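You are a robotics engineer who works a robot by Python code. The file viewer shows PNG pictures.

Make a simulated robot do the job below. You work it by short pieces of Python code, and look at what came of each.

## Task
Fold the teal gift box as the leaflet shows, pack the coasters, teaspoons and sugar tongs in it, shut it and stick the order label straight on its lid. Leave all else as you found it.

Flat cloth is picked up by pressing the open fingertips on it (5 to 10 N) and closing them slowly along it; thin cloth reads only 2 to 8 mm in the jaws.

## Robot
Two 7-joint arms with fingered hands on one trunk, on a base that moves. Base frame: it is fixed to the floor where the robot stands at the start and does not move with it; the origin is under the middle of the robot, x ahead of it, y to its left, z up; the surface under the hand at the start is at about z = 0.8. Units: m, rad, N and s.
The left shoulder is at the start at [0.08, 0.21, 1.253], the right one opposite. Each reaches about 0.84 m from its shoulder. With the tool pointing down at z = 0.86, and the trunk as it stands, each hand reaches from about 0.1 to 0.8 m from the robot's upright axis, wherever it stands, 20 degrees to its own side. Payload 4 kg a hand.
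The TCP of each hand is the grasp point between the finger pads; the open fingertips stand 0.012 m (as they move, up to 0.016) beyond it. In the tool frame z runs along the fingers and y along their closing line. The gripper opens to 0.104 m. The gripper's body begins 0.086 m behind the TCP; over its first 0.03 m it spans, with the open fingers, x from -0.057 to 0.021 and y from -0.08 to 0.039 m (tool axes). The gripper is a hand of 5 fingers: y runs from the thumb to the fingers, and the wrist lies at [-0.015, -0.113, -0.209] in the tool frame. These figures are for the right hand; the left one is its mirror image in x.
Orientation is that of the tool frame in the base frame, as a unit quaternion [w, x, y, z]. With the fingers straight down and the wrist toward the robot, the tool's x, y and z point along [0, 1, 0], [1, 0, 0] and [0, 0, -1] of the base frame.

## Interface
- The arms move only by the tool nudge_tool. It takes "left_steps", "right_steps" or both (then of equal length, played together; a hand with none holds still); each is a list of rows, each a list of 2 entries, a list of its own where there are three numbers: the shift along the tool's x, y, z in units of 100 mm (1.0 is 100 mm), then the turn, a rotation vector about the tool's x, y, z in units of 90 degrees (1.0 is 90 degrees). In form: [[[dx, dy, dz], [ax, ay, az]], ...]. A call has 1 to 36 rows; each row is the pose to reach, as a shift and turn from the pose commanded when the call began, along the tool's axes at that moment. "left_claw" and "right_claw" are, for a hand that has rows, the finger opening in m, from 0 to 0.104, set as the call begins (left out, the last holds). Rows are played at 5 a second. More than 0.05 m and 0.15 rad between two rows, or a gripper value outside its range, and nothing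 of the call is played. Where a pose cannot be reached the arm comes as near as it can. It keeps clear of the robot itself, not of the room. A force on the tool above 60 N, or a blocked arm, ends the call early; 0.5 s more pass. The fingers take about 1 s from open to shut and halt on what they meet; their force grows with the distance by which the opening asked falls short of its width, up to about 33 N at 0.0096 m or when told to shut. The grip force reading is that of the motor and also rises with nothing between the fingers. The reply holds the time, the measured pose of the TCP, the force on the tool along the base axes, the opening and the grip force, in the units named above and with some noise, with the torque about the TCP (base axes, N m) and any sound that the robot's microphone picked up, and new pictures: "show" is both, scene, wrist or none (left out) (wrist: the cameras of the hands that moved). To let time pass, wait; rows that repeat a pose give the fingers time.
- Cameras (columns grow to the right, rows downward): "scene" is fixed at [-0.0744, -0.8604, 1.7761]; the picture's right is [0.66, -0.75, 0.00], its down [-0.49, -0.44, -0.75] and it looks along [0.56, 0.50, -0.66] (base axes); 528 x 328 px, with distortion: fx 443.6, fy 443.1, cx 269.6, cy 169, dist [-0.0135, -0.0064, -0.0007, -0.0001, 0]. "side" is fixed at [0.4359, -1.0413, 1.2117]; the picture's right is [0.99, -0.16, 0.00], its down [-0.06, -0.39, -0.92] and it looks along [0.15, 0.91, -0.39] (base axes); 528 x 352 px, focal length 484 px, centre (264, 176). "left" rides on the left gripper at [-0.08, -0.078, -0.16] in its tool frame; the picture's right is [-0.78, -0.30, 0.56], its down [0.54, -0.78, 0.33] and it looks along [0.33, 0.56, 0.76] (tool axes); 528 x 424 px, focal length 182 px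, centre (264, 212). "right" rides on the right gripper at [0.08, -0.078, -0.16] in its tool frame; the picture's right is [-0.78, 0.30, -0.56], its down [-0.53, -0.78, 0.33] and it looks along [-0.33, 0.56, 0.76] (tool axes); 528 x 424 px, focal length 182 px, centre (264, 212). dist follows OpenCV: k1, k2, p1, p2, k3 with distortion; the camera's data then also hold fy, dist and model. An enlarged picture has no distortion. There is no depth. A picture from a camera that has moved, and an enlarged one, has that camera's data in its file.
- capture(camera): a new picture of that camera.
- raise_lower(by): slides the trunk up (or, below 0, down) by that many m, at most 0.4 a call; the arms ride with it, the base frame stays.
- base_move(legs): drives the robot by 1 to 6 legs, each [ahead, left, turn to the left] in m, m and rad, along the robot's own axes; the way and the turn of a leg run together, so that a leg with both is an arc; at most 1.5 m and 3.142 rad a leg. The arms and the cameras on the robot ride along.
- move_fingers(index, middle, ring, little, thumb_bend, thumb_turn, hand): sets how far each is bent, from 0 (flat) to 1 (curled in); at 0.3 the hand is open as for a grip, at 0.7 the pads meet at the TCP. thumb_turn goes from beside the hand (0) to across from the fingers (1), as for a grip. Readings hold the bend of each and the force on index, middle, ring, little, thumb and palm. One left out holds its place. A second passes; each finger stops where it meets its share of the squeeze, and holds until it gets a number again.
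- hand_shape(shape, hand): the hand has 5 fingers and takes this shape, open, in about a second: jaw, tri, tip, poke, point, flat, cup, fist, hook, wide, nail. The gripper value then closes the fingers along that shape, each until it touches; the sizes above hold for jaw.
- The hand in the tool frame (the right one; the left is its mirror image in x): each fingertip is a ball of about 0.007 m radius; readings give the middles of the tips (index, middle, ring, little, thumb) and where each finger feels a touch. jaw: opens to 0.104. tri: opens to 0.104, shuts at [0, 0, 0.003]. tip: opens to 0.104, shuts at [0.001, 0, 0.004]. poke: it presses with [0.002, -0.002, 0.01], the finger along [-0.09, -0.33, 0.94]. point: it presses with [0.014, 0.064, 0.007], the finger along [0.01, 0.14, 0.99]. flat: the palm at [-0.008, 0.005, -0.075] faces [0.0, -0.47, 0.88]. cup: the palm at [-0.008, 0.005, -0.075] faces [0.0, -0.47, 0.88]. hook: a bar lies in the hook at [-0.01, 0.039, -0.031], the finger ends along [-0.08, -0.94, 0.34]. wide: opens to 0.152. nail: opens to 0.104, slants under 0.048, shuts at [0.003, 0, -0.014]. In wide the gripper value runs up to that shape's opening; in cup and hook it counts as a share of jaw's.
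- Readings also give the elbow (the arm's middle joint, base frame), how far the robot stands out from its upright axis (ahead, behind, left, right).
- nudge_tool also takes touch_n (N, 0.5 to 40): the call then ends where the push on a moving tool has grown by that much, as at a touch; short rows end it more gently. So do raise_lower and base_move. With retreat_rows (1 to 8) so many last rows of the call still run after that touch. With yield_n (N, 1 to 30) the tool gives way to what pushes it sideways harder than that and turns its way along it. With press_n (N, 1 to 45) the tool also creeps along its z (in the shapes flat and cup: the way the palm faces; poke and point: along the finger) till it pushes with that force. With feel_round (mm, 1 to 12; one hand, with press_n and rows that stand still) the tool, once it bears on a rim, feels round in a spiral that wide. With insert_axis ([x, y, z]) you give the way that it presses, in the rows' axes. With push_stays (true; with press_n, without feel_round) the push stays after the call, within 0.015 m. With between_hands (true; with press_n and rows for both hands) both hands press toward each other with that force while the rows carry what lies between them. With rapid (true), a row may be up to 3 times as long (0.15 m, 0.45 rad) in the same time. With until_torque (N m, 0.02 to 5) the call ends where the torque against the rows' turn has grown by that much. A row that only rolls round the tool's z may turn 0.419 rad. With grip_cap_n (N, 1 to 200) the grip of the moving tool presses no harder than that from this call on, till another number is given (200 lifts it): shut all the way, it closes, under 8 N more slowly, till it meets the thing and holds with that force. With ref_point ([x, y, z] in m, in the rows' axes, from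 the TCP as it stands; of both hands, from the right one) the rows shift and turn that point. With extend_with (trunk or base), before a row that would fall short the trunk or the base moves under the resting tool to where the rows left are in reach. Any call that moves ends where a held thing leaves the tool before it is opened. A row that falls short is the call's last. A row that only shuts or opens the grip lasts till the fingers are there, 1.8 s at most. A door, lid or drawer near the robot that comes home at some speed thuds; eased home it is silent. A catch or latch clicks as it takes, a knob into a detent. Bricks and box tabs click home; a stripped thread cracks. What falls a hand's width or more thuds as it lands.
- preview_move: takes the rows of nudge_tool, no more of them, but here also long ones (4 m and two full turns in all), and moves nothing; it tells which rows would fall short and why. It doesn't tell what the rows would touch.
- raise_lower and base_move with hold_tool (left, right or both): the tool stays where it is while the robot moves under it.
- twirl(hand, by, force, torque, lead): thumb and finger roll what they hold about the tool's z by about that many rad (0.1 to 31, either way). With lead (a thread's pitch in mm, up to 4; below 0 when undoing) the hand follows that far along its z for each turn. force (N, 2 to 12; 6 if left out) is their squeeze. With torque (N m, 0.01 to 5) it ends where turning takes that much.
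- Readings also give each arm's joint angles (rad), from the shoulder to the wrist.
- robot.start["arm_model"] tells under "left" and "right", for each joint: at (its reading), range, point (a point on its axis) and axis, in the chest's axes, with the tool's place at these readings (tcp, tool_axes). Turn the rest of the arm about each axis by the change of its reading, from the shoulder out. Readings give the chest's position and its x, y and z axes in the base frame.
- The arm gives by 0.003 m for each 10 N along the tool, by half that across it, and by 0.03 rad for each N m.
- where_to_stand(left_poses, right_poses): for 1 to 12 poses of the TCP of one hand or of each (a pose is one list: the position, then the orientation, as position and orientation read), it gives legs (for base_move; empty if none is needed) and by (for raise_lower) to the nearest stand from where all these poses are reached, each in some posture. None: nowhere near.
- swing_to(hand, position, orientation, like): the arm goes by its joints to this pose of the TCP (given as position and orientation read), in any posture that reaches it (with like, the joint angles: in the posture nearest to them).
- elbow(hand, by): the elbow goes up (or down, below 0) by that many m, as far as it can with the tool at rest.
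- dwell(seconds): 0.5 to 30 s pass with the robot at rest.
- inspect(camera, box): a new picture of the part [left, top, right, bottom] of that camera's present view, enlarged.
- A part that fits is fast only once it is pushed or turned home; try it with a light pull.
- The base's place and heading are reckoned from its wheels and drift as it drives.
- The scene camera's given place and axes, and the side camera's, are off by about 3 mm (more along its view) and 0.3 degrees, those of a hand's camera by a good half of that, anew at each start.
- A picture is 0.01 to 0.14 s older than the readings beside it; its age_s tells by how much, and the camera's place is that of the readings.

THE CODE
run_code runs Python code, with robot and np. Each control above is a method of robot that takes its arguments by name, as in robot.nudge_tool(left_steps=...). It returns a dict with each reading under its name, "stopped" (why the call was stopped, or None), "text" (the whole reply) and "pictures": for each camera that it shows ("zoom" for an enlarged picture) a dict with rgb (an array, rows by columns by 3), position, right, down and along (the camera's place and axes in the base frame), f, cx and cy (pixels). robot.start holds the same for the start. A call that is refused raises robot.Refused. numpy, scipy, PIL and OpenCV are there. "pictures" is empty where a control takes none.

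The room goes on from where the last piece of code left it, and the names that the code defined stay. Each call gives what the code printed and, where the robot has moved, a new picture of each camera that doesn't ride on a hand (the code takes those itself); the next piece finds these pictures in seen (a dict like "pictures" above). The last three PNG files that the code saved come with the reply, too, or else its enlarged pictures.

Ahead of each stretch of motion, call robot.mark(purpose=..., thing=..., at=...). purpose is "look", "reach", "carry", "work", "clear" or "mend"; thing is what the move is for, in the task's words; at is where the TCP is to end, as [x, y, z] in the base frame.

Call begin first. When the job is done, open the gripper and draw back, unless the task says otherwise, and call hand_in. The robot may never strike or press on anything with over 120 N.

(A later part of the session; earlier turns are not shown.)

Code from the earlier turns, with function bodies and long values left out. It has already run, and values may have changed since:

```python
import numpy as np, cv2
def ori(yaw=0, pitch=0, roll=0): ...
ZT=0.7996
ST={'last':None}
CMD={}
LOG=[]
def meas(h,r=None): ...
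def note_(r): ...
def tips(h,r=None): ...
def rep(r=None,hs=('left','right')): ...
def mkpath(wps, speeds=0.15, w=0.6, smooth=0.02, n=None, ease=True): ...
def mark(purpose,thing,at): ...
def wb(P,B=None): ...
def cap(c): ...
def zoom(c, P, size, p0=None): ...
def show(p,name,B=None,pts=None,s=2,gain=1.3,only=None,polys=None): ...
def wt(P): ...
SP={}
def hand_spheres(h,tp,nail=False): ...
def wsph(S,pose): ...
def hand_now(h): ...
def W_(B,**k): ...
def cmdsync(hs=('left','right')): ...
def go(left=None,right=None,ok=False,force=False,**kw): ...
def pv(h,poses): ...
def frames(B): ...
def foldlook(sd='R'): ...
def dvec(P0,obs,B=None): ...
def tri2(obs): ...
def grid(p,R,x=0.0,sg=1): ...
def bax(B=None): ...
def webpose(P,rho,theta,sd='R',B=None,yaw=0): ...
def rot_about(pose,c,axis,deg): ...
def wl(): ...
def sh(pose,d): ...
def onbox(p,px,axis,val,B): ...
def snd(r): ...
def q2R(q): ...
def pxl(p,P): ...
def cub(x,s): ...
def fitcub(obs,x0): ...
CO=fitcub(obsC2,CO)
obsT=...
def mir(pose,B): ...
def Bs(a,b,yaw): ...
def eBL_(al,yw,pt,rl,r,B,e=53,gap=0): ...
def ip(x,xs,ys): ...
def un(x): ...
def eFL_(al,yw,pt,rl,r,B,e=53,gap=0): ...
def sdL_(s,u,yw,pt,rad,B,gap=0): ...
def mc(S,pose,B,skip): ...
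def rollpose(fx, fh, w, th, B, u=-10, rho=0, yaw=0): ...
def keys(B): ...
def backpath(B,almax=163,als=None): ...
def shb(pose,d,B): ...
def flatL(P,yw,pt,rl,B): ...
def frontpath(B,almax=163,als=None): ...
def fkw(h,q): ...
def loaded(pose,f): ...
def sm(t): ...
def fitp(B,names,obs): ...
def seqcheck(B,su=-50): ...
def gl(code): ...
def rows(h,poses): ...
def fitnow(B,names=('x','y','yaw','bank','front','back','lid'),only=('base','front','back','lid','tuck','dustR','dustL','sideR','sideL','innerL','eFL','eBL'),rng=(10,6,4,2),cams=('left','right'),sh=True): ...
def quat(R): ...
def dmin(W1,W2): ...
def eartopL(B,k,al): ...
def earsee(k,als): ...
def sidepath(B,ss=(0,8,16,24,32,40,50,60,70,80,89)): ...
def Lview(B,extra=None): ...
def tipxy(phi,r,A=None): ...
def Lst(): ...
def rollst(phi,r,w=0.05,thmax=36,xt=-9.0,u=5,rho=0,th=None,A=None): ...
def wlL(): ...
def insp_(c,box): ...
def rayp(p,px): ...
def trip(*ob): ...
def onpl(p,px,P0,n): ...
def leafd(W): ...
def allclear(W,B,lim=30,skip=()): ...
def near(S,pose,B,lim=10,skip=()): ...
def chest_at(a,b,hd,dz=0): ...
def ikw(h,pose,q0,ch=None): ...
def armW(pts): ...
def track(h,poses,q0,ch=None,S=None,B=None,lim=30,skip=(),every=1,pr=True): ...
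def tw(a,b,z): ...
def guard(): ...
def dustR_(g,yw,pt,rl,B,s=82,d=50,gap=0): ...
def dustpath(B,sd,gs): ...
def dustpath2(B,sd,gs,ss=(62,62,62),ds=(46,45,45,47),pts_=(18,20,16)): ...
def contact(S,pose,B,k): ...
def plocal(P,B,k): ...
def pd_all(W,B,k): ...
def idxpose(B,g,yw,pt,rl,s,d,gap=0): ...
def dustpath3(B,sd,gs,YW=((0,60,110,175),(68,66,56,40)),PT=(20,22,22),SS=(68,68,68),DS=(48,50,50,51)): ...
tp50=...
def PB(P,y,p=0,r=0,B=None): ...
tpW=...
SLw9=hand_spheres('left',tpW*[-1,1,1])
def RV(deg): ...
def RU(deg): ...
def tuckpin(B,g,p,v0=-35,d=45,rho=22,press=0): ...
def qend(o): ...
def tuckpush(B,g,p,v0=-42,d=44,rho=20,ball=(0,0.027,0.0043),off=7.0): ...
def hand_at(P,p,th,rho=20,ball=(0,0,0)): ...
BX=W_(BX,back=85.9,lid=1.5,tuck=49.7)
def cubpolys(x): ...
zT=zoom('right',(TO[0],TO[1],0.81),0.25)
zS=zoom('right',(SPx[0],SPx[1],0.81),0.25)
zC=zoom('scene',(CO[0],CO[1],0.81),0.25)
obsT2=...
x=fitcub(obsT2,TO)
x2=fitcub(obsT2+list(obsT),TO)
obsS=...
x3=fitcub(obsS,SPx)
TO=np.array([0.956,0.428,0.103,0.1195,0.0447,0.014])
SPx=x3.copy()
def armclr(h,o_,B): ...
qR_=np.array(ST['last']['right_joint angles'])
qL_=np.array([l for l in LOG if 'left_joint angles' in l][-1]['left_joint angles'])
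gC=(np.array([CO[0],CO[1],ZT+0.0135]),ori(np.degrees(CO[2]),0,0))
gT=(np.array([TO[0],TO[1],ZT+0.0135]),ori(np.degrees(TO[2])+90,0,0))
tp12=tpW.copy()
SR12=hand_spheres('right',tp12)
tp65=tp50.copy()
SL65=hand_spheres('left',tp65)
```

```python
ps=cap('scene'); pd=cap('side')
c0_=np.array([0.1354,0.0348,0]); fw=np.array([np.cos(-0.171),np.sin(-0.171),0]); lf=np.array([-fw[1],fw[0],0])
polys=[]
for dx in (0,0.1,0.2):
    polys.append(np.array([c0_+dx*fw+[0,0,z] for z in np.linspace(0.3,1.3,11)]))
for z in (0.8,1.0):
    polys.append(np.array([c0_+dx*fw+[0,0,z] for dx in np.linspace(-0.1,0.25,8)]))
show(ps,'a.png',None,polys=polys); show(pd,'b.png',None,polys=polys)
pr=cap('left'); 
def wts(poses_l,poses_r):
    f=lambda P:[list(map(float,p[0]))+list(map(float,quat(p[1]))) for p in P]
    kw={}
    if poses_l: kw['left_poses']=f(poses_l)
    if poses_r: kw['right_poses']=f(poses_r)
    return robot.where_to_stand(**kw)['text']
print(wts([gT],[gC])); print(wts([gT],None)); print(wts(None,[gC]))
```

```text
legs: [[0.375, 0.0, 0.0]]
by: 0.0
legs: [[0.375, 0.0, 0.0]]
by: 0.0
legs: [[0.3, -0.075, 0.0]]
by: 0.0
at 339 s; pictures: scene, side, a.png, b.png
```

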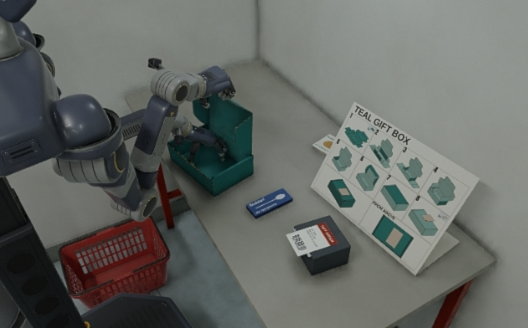

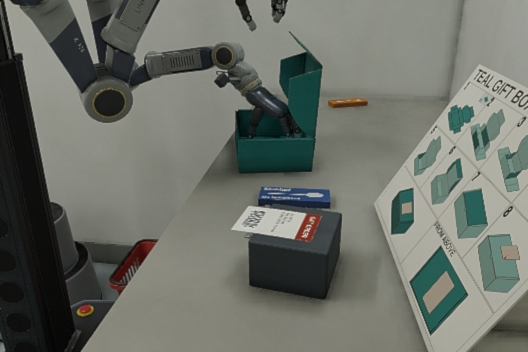

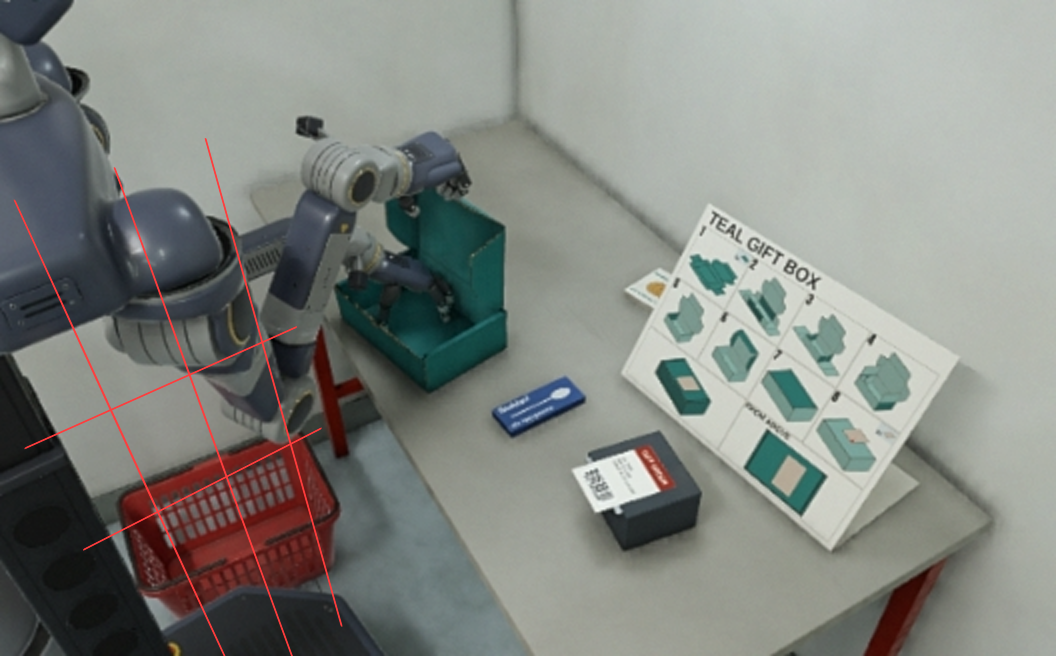

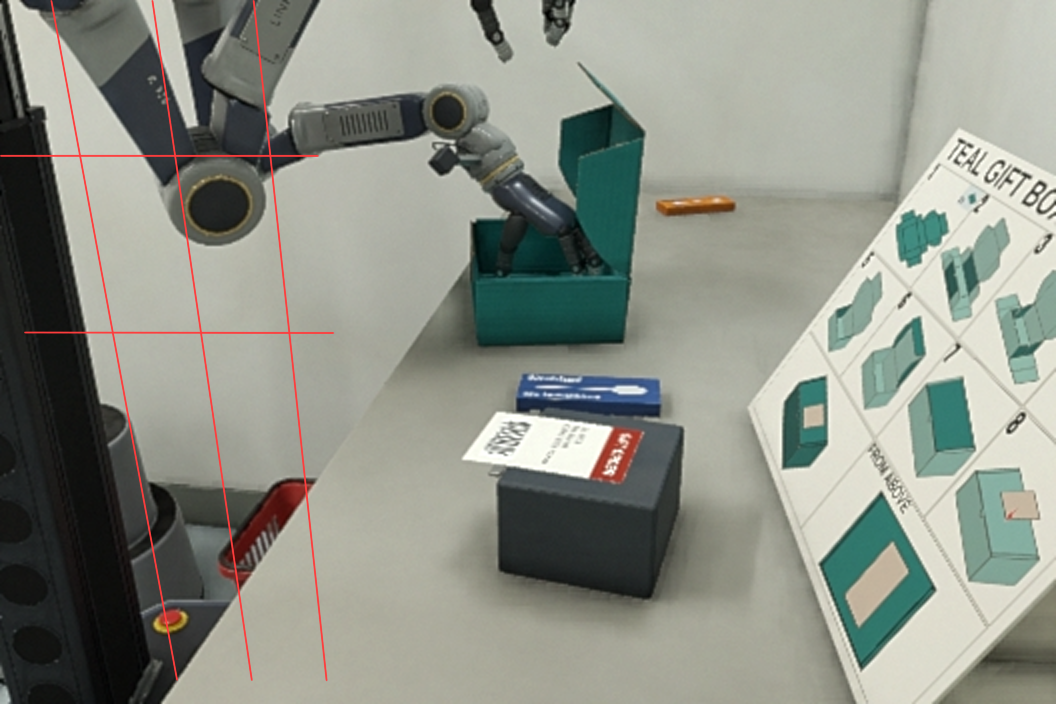

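```python
A1=0.335; B1=0.072; a0_,b0_=0.118,0.076
ch0=chest_at(a0_,b0_,-9.8,0); ch1=chest_at(A1,B1,-9.8,0)
DRV=ch1[0]-ch0[0]; print(DRV, ch0[1].T@DRV)
hovT=sh(gT,(0,0,0.075)); hovC=sh(gC,(0,0,0.07))
cL=CMD['left']; cR=CMD['right']
preL=sh(hovT,-DRV)
preR=(tw(0.56,-0.015,1.0),ori(2,8,0))
wl_=[cL,shb(cL,(-2,0,50),BX),PB((-16,26,102),-25,2),PB((-62,62,118),-24,5),PB((-80,170,130),-5,5),(tw(0.50,0.58,0.92),ori(60,0,0)),preL]
lp=mkpath(wl_,[0.1,0.13,0.16,0.22,0.24,0.22],w=0.72)
rp_=mkpath([cR,(tw(0.57,0.04,1.09),ori(6,14,3)),preR],0.1,n=len(lp))
print(len(lp))
oL=track('left',lp,qL_,ch=ch0,S=SLw9,B=BX,lim=22); oR=track('right',rp_,qR_,ch=ch0,S=SR12,B=BX,lim=25,every=3)
print([round(dmin(wsph(SLw9,a_),wsph(SR12,b_))) for a_,b_ in zip(lp,rp_)])
for t in np.linspace(0,1,6):
    WL_=np.vstack([armW(oL[-1][2]),wsph(SL65,preL)]); WR_=np.vstack([armW(oR[-1][2]),wsph(SR12,preR)])
    WL_[:,:3]+=t*DRV; WR_[:,:3]+=t*DRV
    print(round(t,1),allclear(WL_,BX,lim=70),'|',allclear(WR_,BX,lim=70))
o=track('left',[hovT,gT],qend(oL),ch=ch1,S=SL65,B=BX,lim=70)
r2=mkpath([sh(preR,DRV),(tw(0.86,0.065,0.93),ori(-2,3,0)),hovC],0.2)
o=track('right',r2+[gC],qend(oR),ch=ch1,S=SR12,B=BX,lim=70)
```

```text
[ 0.20470651 -0.07211273  0.        ] [ 0.21399368 -0.03621746  0.        ]
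25
[0.581 0.256 0.802] [ 0.37  0.14 -0.59  1.58  0.17 -1.05 -0.16]  base:-7(ring) table:-7(index) back:10(ring) lid:19(little) front:19(thumb)
[0.581 0.256 0.816] [ 0.37  0.15 -0.59  1.62  0.17 -1.1  -0.15]  base:3(index) table:6(index) back:11(ring) lid:13(little) front:20(thumb)
[0.58  0.255 0.835] [ 0.37  0.16 -0.59  1.67  0.17 -1.16 -0.13]  lid:13(ring) back:13(ring) front:21(thumb) base:22(index)
[0.577 0.255 0.857] [ 0.37  0.18 -0.59  1.73  0.18 -1.23 -0.12]  lid:17(ring) back:19(little) front:21(thumb)
[0.573 0.256 0.88 ] [ 0.37  0.18 -0.59  1.8   0.19 -1.29 -0.12]  front:19(thumb)
[0.562 0.26  0.9  ] [ 0.39  0.16 -0.58  1.88  0.2  -1.34 -0.14]  front:20(thumb)
[0.538 0.272 0.911] [ 0.45  0.07 -0.55  1.99  0.2  -1.37 -0.22]  
[0.515 0.293 0.918] [ 0.51 -0.02 -0.5   2.09  0.21 -1.38 -0.29]  dustL:20(little)
[0.498 0.33  0.923] [ 0.57 -0.07 -0.44  2.15  0.21 -1.39 -0.32]  
[0.484 0.367 0.927] [ 0.63 -0.09 -0.37  2.18  0.2  -1.41 -0.31]  
[0.479 0.396 0.929] [ 0.66 -0.08 -0.35  2.18  0.16 -1.41 -0.24]  
[0.481 0.419 0.928] [ 0.67 -0.04 -0.35  2.16  0.08 -1.41 -0.11]  
[0.483 0.441 0.927] [ 0.67 -0.   -0.35  2.12 -0.   -1.41  0.01]  
[0.486 0.463 0.926] [ 0.67  0.05 -0.35  2.08 -0.08 -1.43  0.15]  
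[0.489 0.485 0.925] [ 0.67  0.1  -0.35  2.03 -0.15 -1.46  0.28]  
[0.491 0.506 0.924] [ 0.66  0.16 -0.35  1.97 -0.22 -1.5   0.4 ]  
[0.494 0.529 0.922] [ 0.65  0.23 -0.34  1.89 -0.27 -1.54  0.53]  
[0.496 0.55  0.921] [ 0.64  0.3  -0.32  1.81 -0.32 -1.58  0.64]  
[0.5   0.574 0.92 ] [ 0.62  0.37 -0.31  1.71 -0.37 -1.62  0.76]  
[0.509 0.6   0.915] [ 0.61  0.46 -0.29  1.58 -0.4  -1.63  0.88]  
[0.52  0.628 0.908] [ 0.59  0.55 -0.26  1.41 -0.43 -1.63  1.  ]  
[0.533 0.658 0.901] [ 0.57  0.67 -0.23  1.2  -0.46 -1.61  1.14]  
[0.545 0.686 0.894] [ 0.55  0.79 -0.2   0.98 -0.48 -1.58  1.28]  
[0.554 0.707 0.889] [ 0.54  0.9  -0.18  0.77 -0.5  -1.55  1.39]  
[0.556 0.711 0.888] [ 0.54  0.92 -0.18  0.72 -0.5  -1.54  1.41]  
[0.596 0.153 1.124] [-0.88  0.56  0.47  2.11 -0.19 -1.48  0.19]  
[0.594 0.141 1.121] [-0.86  0.56  0.48  2.13 -0.17 -1.53  0.14]  
[0.587 0.111 1.112] [-0.8   0.55  0.49  2.18 -0.13 -1.64  0.03]  
[0.579 0.076 1.101] [-0.72  0.55  0.51  2.22 -0.09 -1.75 -0.1 ]  
[0.571 0.045 1.087] [-0.66  0.53  0.53  2.25 -0.06 -1.83 -0.21]  
[0.567 0.022 1.06 ] [-0.64  0.43  0.57  2.27 -0.02 -1.8  -0.24]  
[0.563 0.003 1.029] [-0.64  0.3   0.61  2.27  0.02 -1.72 -0.23]  
[ 0.561 -0.012  1.006] [-0.65  0.21  0.63  2.26  0.05 -1.66 -0.21]  
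[ 0.56  -0.015  1.   ] [-0.65  0.18  0.64  2.26  0.06 -1.64 -0.21]  
[113, 102, 89, 79, 80, 92, 124, 160, 185, 205, 222, 235, 251, 270, 291, 303, 316, 332, 352, 378, 410, 446, 482, 510, 516]
0.0 wall:41(middle) | 
0.2 wall:41(middle) | 
0.4 wall:42(middle) | 
0.6 wall:43(middle) tongs:62(thumb) | 
0.8 wall:44(middle) tongs:61(index) | 
1.0 wall:45(middle) dustL:49(arm) tuck:52(arm) tongs:61(index) | leaflet:63(ring)
[0.773 0.707 0.888] [ 0.54  0.92 -0.18  0.72 -0.5  -1.54  1.41]  wall:45(middle) dustL:49(arm) tuck:52(arm) tongs:61(index)
[0.773 0.707 0.813] [ 0.52  0.91 -0.19  0.48 -0.51 -1.33  1.55]  tongs:-7(thumb) table:2(index) wall:45(middle) dustL:45(arm) tuck:49(arm) lid:67(arm)
[ 0.781 -0.015  0.997] [-0.65  0.19  0.63  2.24  0.04 -1.63 -0.2 ]  leaflet:58(ring)
[0.797 0.001 0.983] [-0.68  0.22  0.61  2.15 -0.02 -1.57 -0.16]  leaflet:40(ring)
[0.819 0.024 0.964] [-0.7   0.27  0.58  2.01 -0.09 -1.5  -0.11]  leaflet:24(little)
[0.841 0.046 0.946] [-0.72  0.33  0.56  1.88 -0.15 -1.44 -0.07]  leaflet:32(little) tuck:65(cam)
[0.866 0.065 0.93 ] [-0.71  0.41  0.55  1.73 -0.2  -1.37 -0.05]  leaflet:39(little) lid:65(cam) tuck:66(cam)
[0.897 0.078 0.917] [-0.67  0.5   0.54  1.57 -0.24 -1.3  -0.05]  leaflet:38(palm)
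[0.929 0.089 0.905] [-0.63  0.59  0.54  1.39 -0.28 -1.23 -0.04]  leaflet:46(palm)
[0.962 0.1   0.893] [-0.57  0.7   0.53  1.19 -0.32 -1.15 -0.03]  leaflet:55(palm) dustR:65(arm) tuck:65(arm) lid:66(arm) coasters:69(index)
[0.986 0.108 0.885] [-0.53  0.78  0.53  1.03 -0.36 -1.08 -0.01]  leaflet:52(wrist) coasters:60(index) lid:62(arm) dustR:63(arm) tuck:63(arm)
[0.991 0.11  0.883] [-0.52  0.8   0.52  0.99 -0.37 -1.06  0.  ]  leaflet:51(wrist) coasters:58(index) lid:62(arm) tuck:62(arm) dustR:63(arm)
[0.991 0.11  0.813] [-0.49  0.75  0.53  0.81 -0.38 -0.86  0.04]  coasters:-4(thumb) table:5(index) leaflet:37(wrist) dustR:61(arm) lid:62(arm) tuck:67(arm)
at 339 s; pictures: none, as the robot has not moved
```

```python
bdir=tw(0,1,0)-tw(0,0,0); adir=tw(1,0,0)-tw(0,0,0)
preL=sh(hovT,-DRV-0.025*bdir+np.array([0,0,0.012]))
wl_=[cL,shb(cL,(-2,0,50),BX),PB((-16,26,102),-25,2),PB((-66,62,118),-24,5),PB((-84,170,130),-5,5),(tw(0.50,0.57,0.925),ori(60,0,0)),preL]
lp=mkpath(wl_,[0.1,0.13,0.16,0.22,0.24,0.22],w=0.72)
rp_=mkpath([cR,(tw(0.57,0.04,1.09),ori(6,14,3)),preR],0.1,n=16); rp_=rp_+[rp_[-1]]*(len(lp)-len(rp_))
mark('reach','coasters (right hand) and sugar tongs (left hand)',list(np.round(gC[0],3)))
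r=go(left=lp,right=rp_,right_claw=0.12,grip_cap_n=20)
print(r['right_fingertips'],r['right_shape'],r['left_elbow'],r['right_elbow'])
for h in ('left','right'):
    o=track(h,[meas(h)],np.array(r[h+'_joint angles']),ch=ch0,pr=False)
    for t in (0,0.5,1,1.1):
        W=np.vstack([armW(o[-1][2]),hand_now(h)]); W[:,:3]+=t*DRV
        print(h,t,allclear(W,BX,lim=70))
Bf=fitnow(BX,names=('x','y','yaw','back','lid','tuck','dustL','dustR','front'),only=('base','front','back','lid','tuck','dustR','dustL','sideR','sideL'))
```

```text
left rows 25 err mm [-112.6 -416.7  -69.7] deg [  -0.     0.1 -126.2]
right rows 25 err mm [ 81.3 136.4 119.3] deg [ 16.1 -15.   -1.7]
t 340.4 stopped stopped in row 5 (left hand): the held thing left the tool; the commanded pose is now the measured one
  left p [0.6308 0.0597 0.8304] F [0.0, -0.2, -0.3] w 0.0899 ff [0.0, 0.0, 0.1, 0.0, 0.0, 0.0] q [ 0.37  0.14 -0.58  1.68  0.17 -1.16 -0.14]
  right p [ 0.6081 -0.0541  1.1193] F [0.0, 1.4, 0.5] w 0.1208 ff [0.0, 0.1, 0.0, 0.0, 0.1, 0.0] q [-0.86  0.56  0.46  2.14 -0.19 -1.54  0.14]
  > left joints allow a turn about the tool's z of: [3.142, -1.92]
  > right joints allow a turn about the tool's z of: [2.618, -4.014]
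  > stopped in row 5 (left hand): the held thing left the tool; the commanded pose is now the measured one
Traceback (most recent call last):
  File "code274", line 8, in <module>
    r=go(left=lp,right=rp_,right_claw=0.12,grip_cap_n=20)
Halt: stopped in row 5 (left hand): the held thing left the tool; the commanded pose is now the measured one
at 340 s; pictures: scene, side
```

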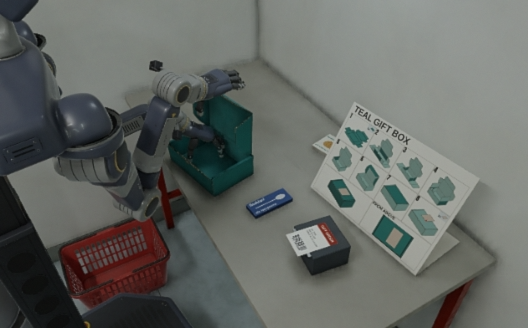

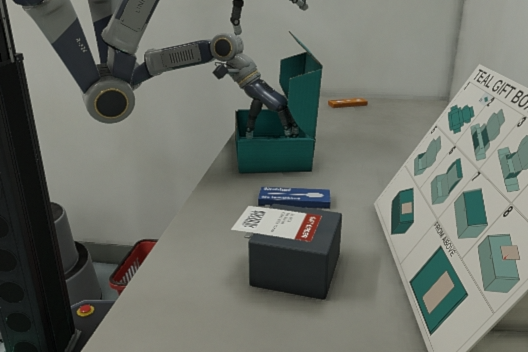

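```python
cmdsync()
cL=CMD['left']; cR=CMD['right']; print(cL[0],cR[0],np.round(wb(cL[0],BX)))
wl_=[cL,PB((-7,22,62),-24,0),PB((-16,26,102),-25,2),PB((-66,62,118),-24,5),PB((-84,170,130),-5,5),(tw(0.50,0.57,0.925),ori(60,0,0)),preL]
lp=mkpath(wl_,[0.1,0.13,0.16,0.22,0.24,0.22],w=0.72)
rp_=mkpath([cR,(tw(0.57,0.04,1.09),ori(6,14,3)),preR],0.1,n=14); rp_=rp_+[rp_[-1]]*(len(lp)-len(rp_))
print([near(SLw9,p_,BX,lim=16) for p_ in lp])
r=go(left=lp,right=rp_)
print(r['right_fingertips'],r['right_shape'],r['left_elbow'],r['right_elbow'])
for h in ('left','right'):
    o=track(h,[meas(h)],np.array(r[h+'_joint angles']),ch=ch0,pr=False)
    for t in (0,0.5,1,1.1):
        W=np.vstack([armW(o[-1][2]),hand_now(h)]); W[:,:3]+=t*DRV
        print(h,t,allclear(W,BX,lim=70))
Bf=fitnow(BX,names=('x','y','yaw','back','lid','tuck','dustL','dustR','front'),only=('base','front','back','lid','tuck','dustR','dustL','sideR','sideL'))
```

```text
[0.6304  0.05935 0.83   ] [ 0.60615 -0.0554   1.12   ] [-6. 22. 30.]
['lid:14(ring) back:14(ring)', 'lid:15(ring)', '', '', '', '', '', '', '', '', '', '', '', '', '', '', '', '', '', '', '', '', '']
left rows 23 err mm [ 0.3  2.3 -1. ] deg [-0.   0.1 -0.2]
right rows 23 err mm [ 0.6 -0.5  0. ] deg [ 0.2 -0.3 -0.1]
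t 346.0 stopped None
  left p [0.7437 0.4787 0.8991] F [-0.4, 0.6, -0.6] w 0.0899 ff [0.0, 0.0, 0.1, 0.0, 0.0, 0.1] q [ 0.52  0.87 -0.15  0.87 -0.52 -1.63  1.38]
  right p [ 0.5274 -0.191   1.    ] F [1.0, 0.1, 0.2] w 0.1208 ff [0.0, 0.0, 0.1, 0.1, 0.0, 0.1] q [-0.62  0.18  0.6   2.27  0.06 -1.64 -0.19]
  > left joints allow a turn about the tool's z of: [2.793, -0.524]
  > right joints allow a turn about the tool's z of: [4.014, -0.873]
[[0.0068, 0.0659, -0.0021], [-0.0104, 0.0669, 0.0001], [-0.0267, 0.0681, -0.0038], [-0.0433, 0.0643, -0.0248], [-0.0009, -0.0667, -0.0026]] wide [0.4508, 0.3012, 1.0432] [0.1978, -0.1625, 0.9517]
left 0 wall:59(index)
left 0.5 wall:61(index)
left 1 dustL:35(arm) tuck:45(arm) lid:61(arm) wall:63(index)
left 1.1 dustL:27(arm) tuck:32(arm) lid:46(arm) wall:63(index)
right 0 
right 0.5 
right 1 leaflet:65(ring)
right 1.1 leaflet:46(ring)
refine {'x': 632.3, 'y': 36.2, 'yaw': -6.3, 'back': 85.1, 'lid': 2.2, 'tuck': 49.8, 'dustL': 86.8, 'dustR': 91.2, 'front': 85.2} n 1197 med 0.27
[0.5887 0.2334 0.7996]
at 346 s; pictures: scene, side, a.png, b.png
```

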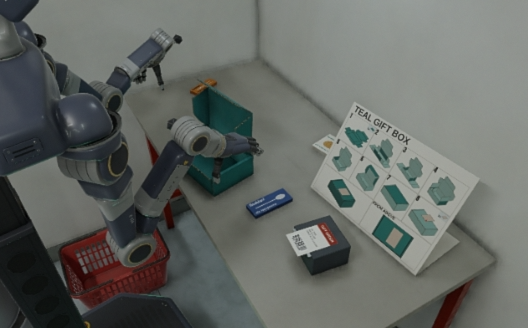

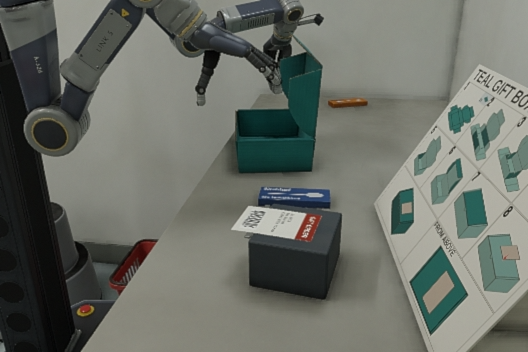

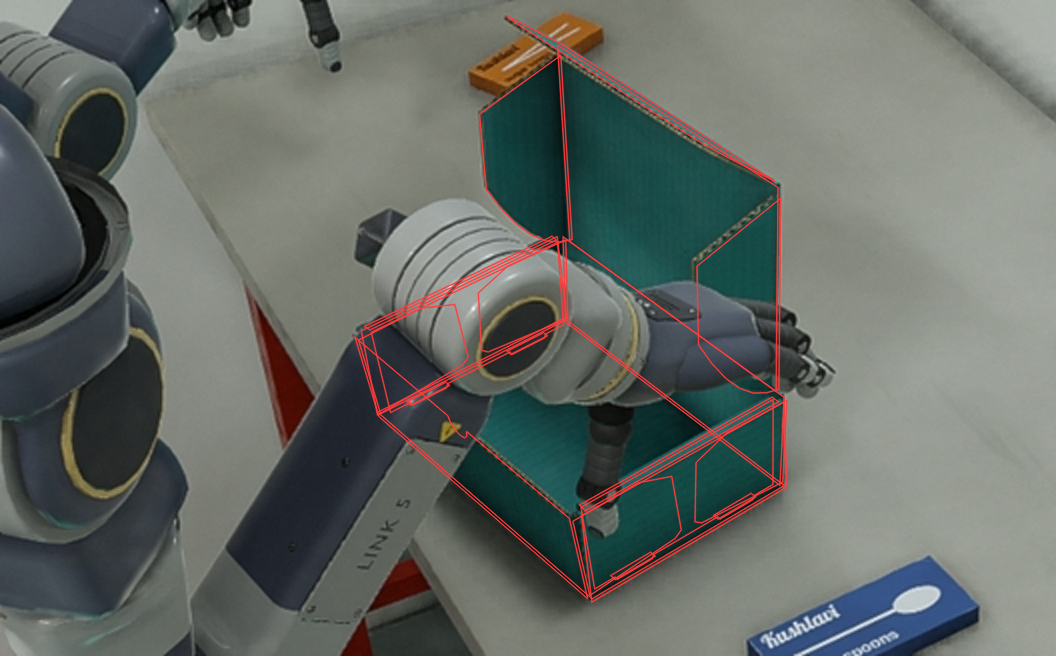

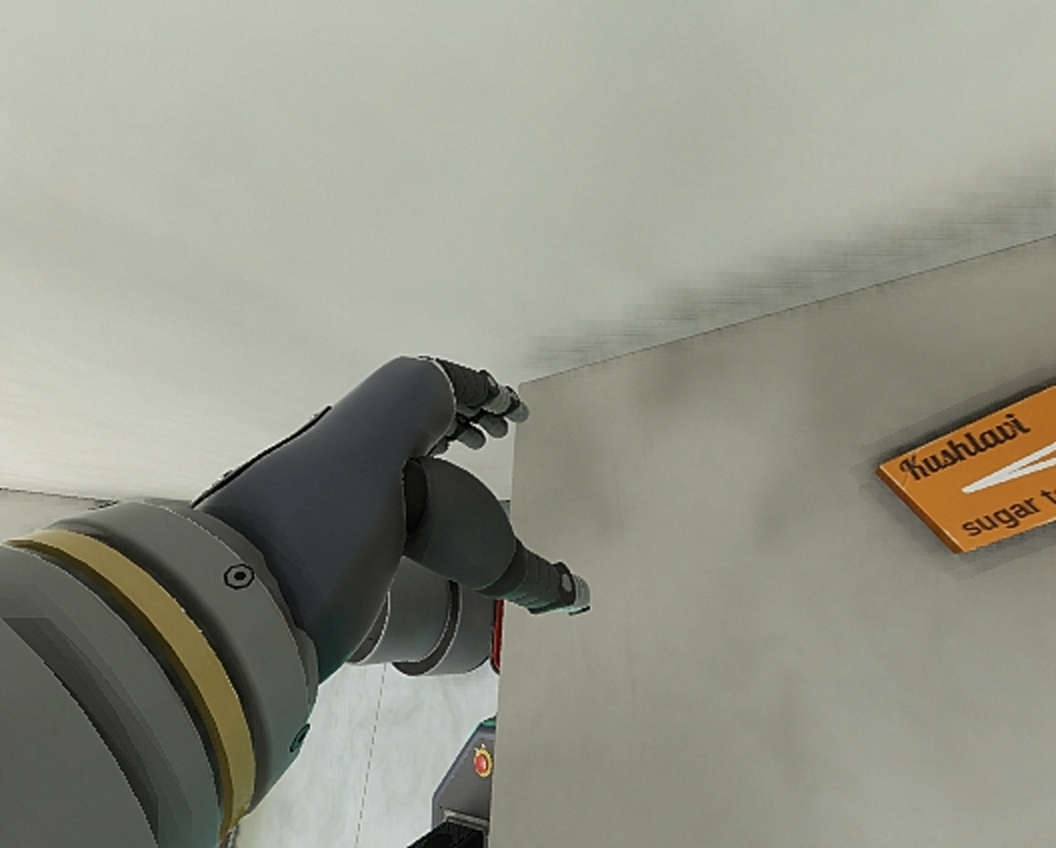

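```python
BX=W_(Bf,org=(Bf['org']+BX['org'])/2)
leg=ch0[1].T@DRV
r=note_(robot.base_move(legs=[[float(leg[0]),float(leg[1]),0.0]])); rep(r)
print(r['robot x, y, heading'],r['chest position'],wt(np.array(r['chest position'])), r['stopped'])
cmdsync()
pl=cap('left'); show(pl,'a.png',None,polys=cubpolys(TO),gain=1.1)
pr=cap('right'); show(pr,'b.png',BX,polys=cubpolys(CO)+cubpolys(SPx),gain=1.1)
```

```text
t 348.5 stopped None
  left p [0.9544 0.4023 0.899 ] F [0.2, 0.7, 0.1] w 0.0899 ff [0.0, 0.1, 0.0, 0.1, 0.1, 0.0] q [ 0.51  0.87 -0.15  0.87 -0.52 -1.63  1.38]
  right p [ 0.7378 -0.2654  1.0002] F [-0.1, -0.2, -0.2] w 0.1208 ff [0.1, 0.0, 0.0, 0.1, 0.0, 0.0] q [-0.62  0.18  0.6   2.27  0.06 -1.64 -0.19]
[0.3447, -0.0424, -0.176] [0.3472, -0.0411, 1.2525] [0.3424844  0.07029569 1.2525    ] None
at 348 s; pictures: scene, side, a.png, b.png
```

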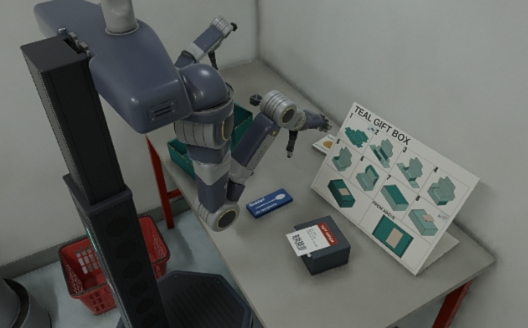

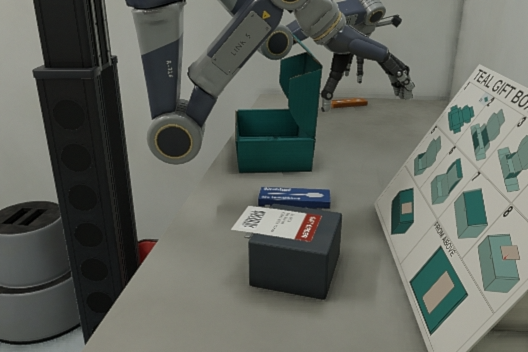

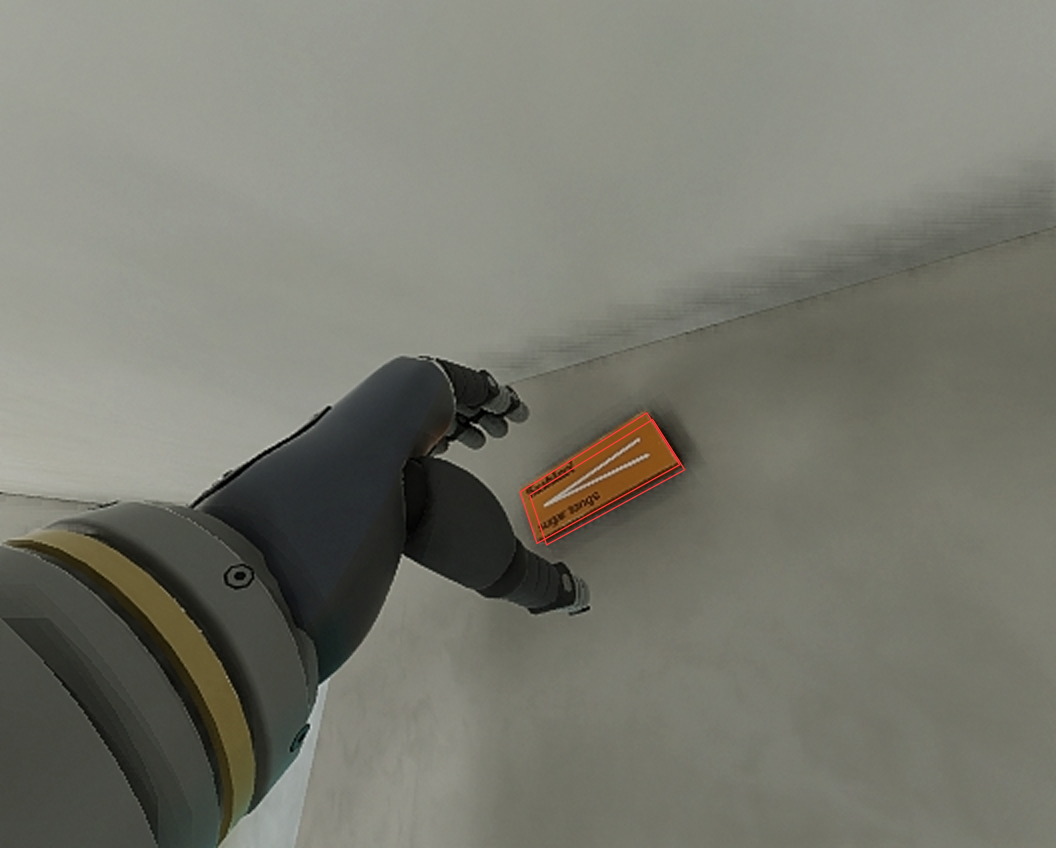

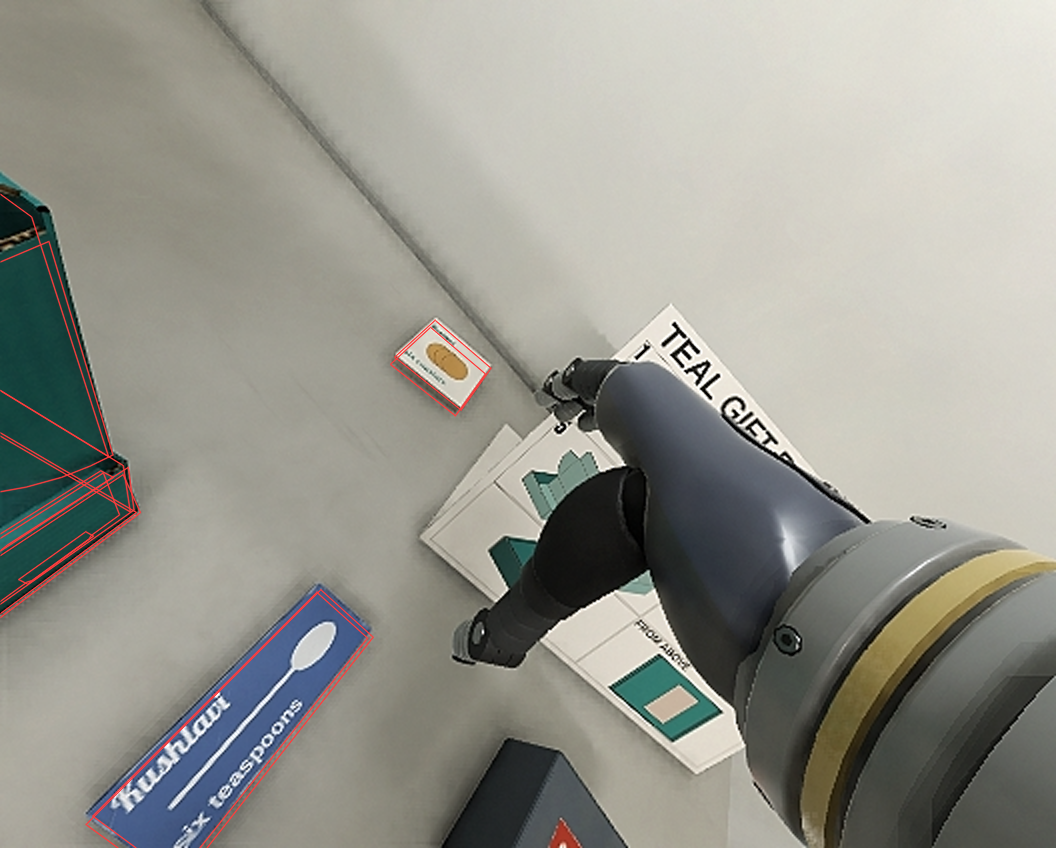

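```python
zT=zoom('left',(TO[0],TO[1],0.81),0.22); show(zT,'a.png',None,polys=cubpolys(TO),gain=1.1)
zC=zoom('right',(CO[0],CO[1],0.81),0.22); show(zC,'b.png',None,polys=cubpolys(CO),gain=1.0)
```

```text
at 348 s; pictures: a.png, b.png
```

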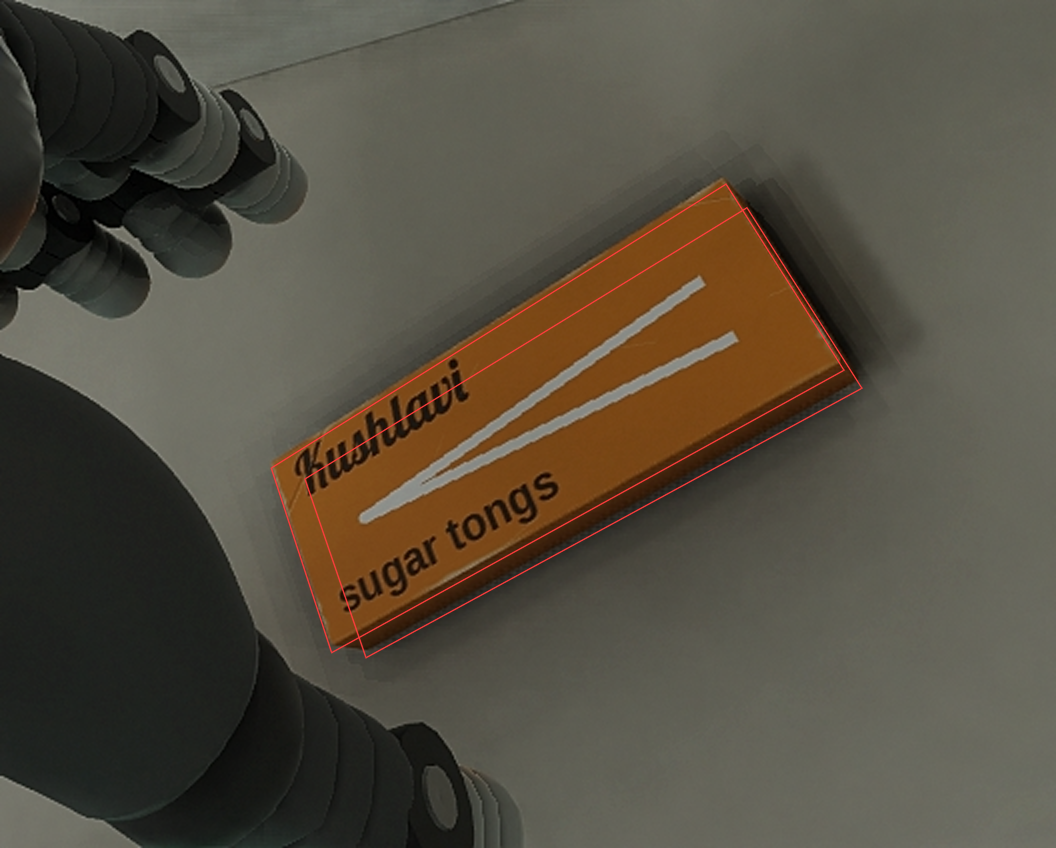

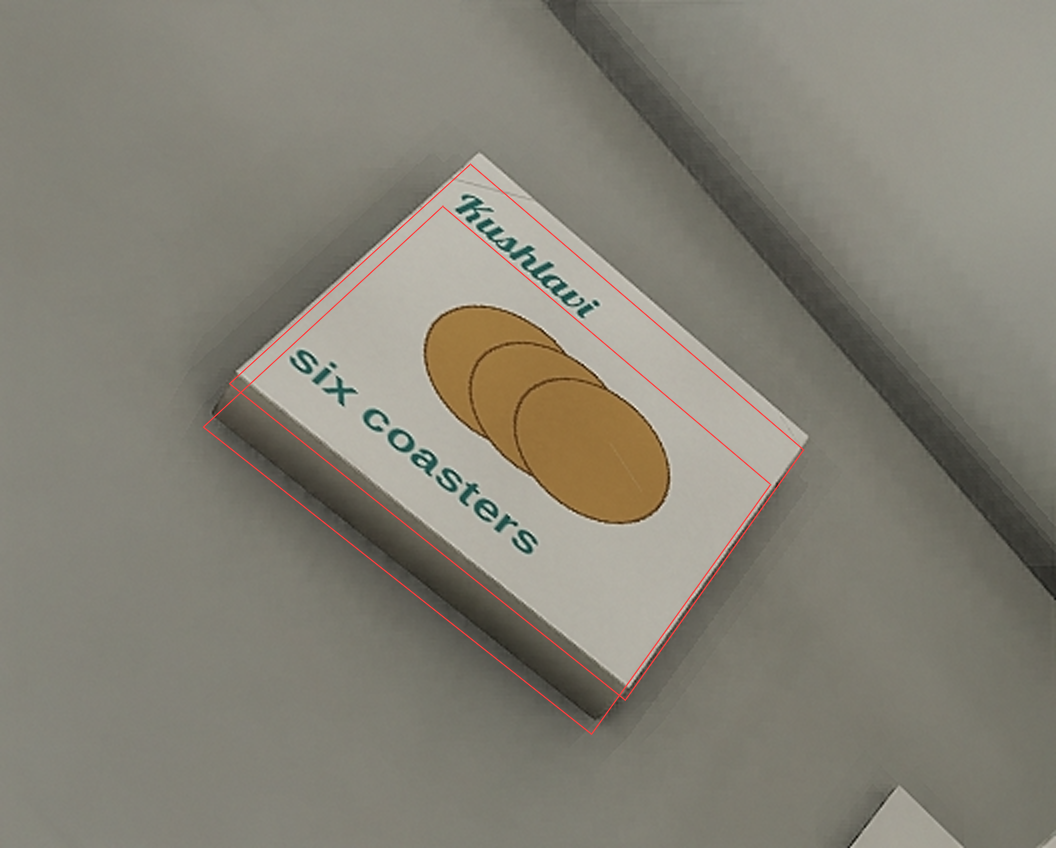

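```python
CO2=fitcub([(zC,(1,1,1),(479,153),1),(zC,(1,-1,1),(808,438),1),(zC,(-1,-1,1),(627,688),1),(zC,(-1,1,1),(236,372),1),(zC,(-1,1,0),(211,412),1),(zC,(-1,-1,0),(597,720),1)],CO)
TO2=fitcub([(zT,(-1,1,1),(271,464),1),(zT,(1,1,1),(723,178),1),(zT,(1,-1,1),(838,362),1),(zT,(-1,-1,1),(329,645),1),(zT,(1,-1,0),(856,381),1),(zT,(-1,-1,0),(362,650),1)],TO)
for px in ((545,0),(1056,598)):
    print(wt(onpl(zC,px,np.array([0,0,ZT]),np.array([0,0,1.]))))
print(wt(onpl(zT,(230,84),np.array([0,0,ZT]),np.array([0,0,1.]))))
gC=(np.array([CO2[0],CO2[1],ZT+0.0135]),ori(np.degrees(CO2[2]),0,0))
gT=(np.array([TO2[0],TO2[1],ZT+0.0132]),ori(np.degrees(TO2[2])+90,0,0))
gC=(gC[0]+gC[1]@np.array([0.006,0,0]),gC[1]); gT=(gT[0]+gT[1]@np.array([-0.006,0,0]),gT[1])
print(wt(gC[0]),wt(gT[0]), 'finger max a',max(wt(w[:3])[0]+w[3] for w in wsph(SR12,gC)), 'max b',max(wt(w[:3])[1]+w[3] for w in wsph(SL65,gT)))
rr=ST['last']; chn=(np.array(rr['chest position']),np.array(rr['chest axes']).T)
qR_=np.array(rr['right_joint angles']); qL_=np.array(rr['left_joint angles'])
hovC=sh(gC,(0,0,0.045))
r2=mkpath([CMD['right'],(tw(0.84,0.06,0.95),ori(-1,5,0)),sh(gC,(-0.012,0,0.06)),sh(gC,(0,0,0.025)),gC],[0.2,0.2,0.1,0.05],w=0.7)
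l2=mkpath([CMD['left'],sh(gT,(0,0,0.035)),gT],[0.07,0.04],n=len(r2))
o=track('right',r2,qR_,ch=chn,S=SR12,B=BX,lim=45); o=track('left',l2,qL_,ch=chn,S=SL65,B=BX,lim=45,every=3)
print(pv('right',r2),pv('left',l2))
```

```text
[ 0.9805 -0.2071] -5.4 [95.1 95.3 13.7] res [-0.1  0.3  0.4 -0.1  0.5  0.1 -0.5  0.   0.3  0.1 -0.5 -0.4]
[0.9557 0.4295] 5.9 [119.6  44.3  13.5] res [-1.3 -0.7 -0.4  1.4  0.6  0.3  0.3 -0.1  0.1 -1.1  0.5  0.1]
[1.10174133 0.20481734 0.7996    ]
[1.10086699 0.00959592 0.7996    ]
[0.67750841 0.81764265 0.7996    ]
[0.99446505 0.11790659 0.8131    ] [0.77737182 0.7110494  0.8128    ] finger max a 1.0772694902194873 max b 0.7692315782114596
[ 0.786 -0.017  0.998] [-0.62  0.19  0.59  2.25  0.05 -1.63 -0.19]  
[ 0.795 -0.004  0.989] [-0.65  0.2   0.57  2.19  0.   -1.59 -0.15]  leaflet:43(ring)
[0.812 0.02  0.974] [-0.69  0.24  0.53  2.08 -0.07 -1.53 -0.09]  leaflet:31(little)
[0.833 0.046 0.957] [-0.71  0.3   0.51  1.95 -0.14 -1.47 -0.04]  leaflet:36(little)
[0.859 0.065 0.94 ] [-0.71  0.37  0.5   1.8  -0.19 -1.4  -0.01]  leaflet:43(little)
[0.89  0.079 0.923] [-0.68  0.46  0.5   1.63 -0.23 -1.33 -0.01]  leaflet:41(palm)
[0.922 0.091 0.906] [-0.64  0.55  0.5   1.45 -0.26 -1.25 -0.  ]  
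[0.954 0.103 0.888] [-0.59  0.65  0.49  1.25 -0.31 -1.16  0.02]  
[0.977 0.112 0.871] [-0.55  0.72  0.49  1.07 -0.34 -1.07  0.04]  
[0.989 0.116 0.853] [-0.53  0.75  0.49  0.96 -0.36 -1.    0.06]  coasters:29(index)
[0.993 0.117 0.838] [-0.51  0.76  0.49  0.89 -0.37 -0.95  0.07]  coasters:15(thumb) table:30(index)
[0.994 0.118 0.827] [-0.5   0.76  0.49  0.86 -0.37 -0.91  0.08]  coasters:3(thumb) table:19(index)
[0.994 0.118 0.819] [-0.5   0.76  0.49  0.83 -0.38 -0.88  0.09]  coasters:-4(thumb) table:10(index) leaflet:44(wrist)
[0.994 0.118 0.814] [-0.5   0.75  0.49  0.82 -0.38 -0.87  0.09]  coasters:-5(thumb) table:6(index) leaflet:43(wrist)
[0.994 0.118 0.813] [-0.5   0.75  0.49  0.81 -0.38 -0.86  0.09]  coasters:-6(thumb) table:5(index) leaflet:43(wrist)
[0.779 0.682 0.899] [ 0.51  0.87 -0.15  0.86 -0.52 -1.62  1.39]  dustL:29(arm) tuck:39(arm)
[0.779 0.689 0.887] [ 0.52  0.88 -0.15  0.81 -0.52 -1.58  1.4 ]  dustL:31(arm) tuck:41(arm)
[0.778 0.704 0.856] [ 0.53  0.89 -0.15  0.67 -0.52 -1.46  1.45]  tongs:29(index) dustL:36(arm) tuck:43(arm)
[0.777 0.711 0.828] [ 0.54  0.91 -0.15  0.55 -0.53 -1.37  1.5 ]  tongs:1(index) table:17(index) dustL:40(arm) wall:41(middle) tuck:44(arm)
[0.777 0.711 0.814] [ 0.53  0.92 -0.16  0.49 -0.53 -1.33  1.53]  tongs:-7(index) table:4(index) dustL:40(arm) wall:41(middle) tuck:43(arm)
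[0.777 0.711 0.813] [ 0.53  0.92 -0.16  0.48 -0.53 -1.32  1.53]  tongs:-7(thumb) table:2(index) dustL:40(arm) wall:41(middle) tuck:43(arm)
['every row is in reach'] ['every row is in reach']
at 348 s; pictures: scene, side
```

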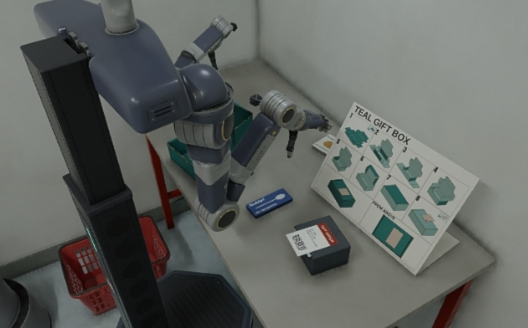

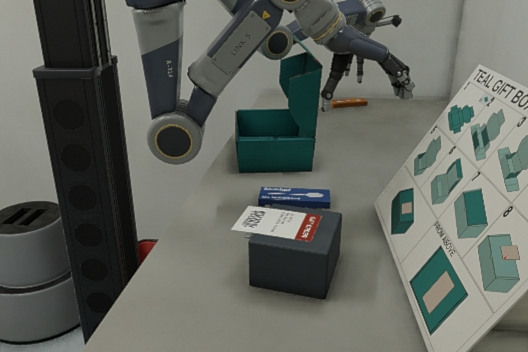

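```python
mark('reach','coasters (right hand) and sugar tongs (left hand)',list(np.round(gC[0],3)))
r=go(left=l2,right=r2,left_claw=0.062,right_claw=0.114)
print(np.round(tips('left'),4),np.round(tips('right'),4))
zT2=zoom('left',(TO2[0],TO2[1],0.81),0.2); show(zT2,'a.png',None,polys=cubpolys(TO2),gain=1.2)
zC2=zoom('right',(CO2[0],CO2[1],0.81),0.2); show(zC2,'b.png',None,polys=cubpolys(CO2),gain=1.0)
```

```text
left rows 15 err mm [ 0.3  0.6 -0.5] deg [-0.   0.1 -0.2]
right rows 15 err mm [ 0.6  0.7 -0.7] deg [-0.2  0.1  0. ]
t 352.3 stopped None
  left p [0.962  0.4308 0.8123] F [0.1, 0.5, 0.2] w 0.0637 ff [0.0, 0.0, 0.0, 0.0, 0.1, 0.1] q [ 0.54  0.9  -0.15  0.52 -0.53 -1.33  1.52]
  right p [ 0.9816 -0.2005  0.8124] F [-0.1, -0.8, 0.7] w 0.1125 ff [0.0, 0.0, 0.0, 0.0, 0.0, 0.0] q [-0.5   0.74  0.48  0.83 -0.37 -0.87  0.1 ]
  > left joints allow a turn about the tool's z of: [2.269, -0.175]
  > right joints allow a turn about the tool's z of: [1.047, -1.047]
[[0.9656 0.469  0.8077]
 [0.947  0.4674 0.8083]
 [0.9312 0.4666 0.8114]
 [0.915  0.4659 0.8252]
 [0.9661 0.3914 0.8091]] [[ 1.0461 -0.2006  0.8124]
 [ 1.0437 -0.2174  0.812 ]
 [ 1.043  -0.2341  0.8143]
 [ 1.0385 -0.2485  0.8345]
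 [ 0.9171 -0.1945  0.814 ]]
at 352 s; pictures: scene, side, a.png, b.png
```

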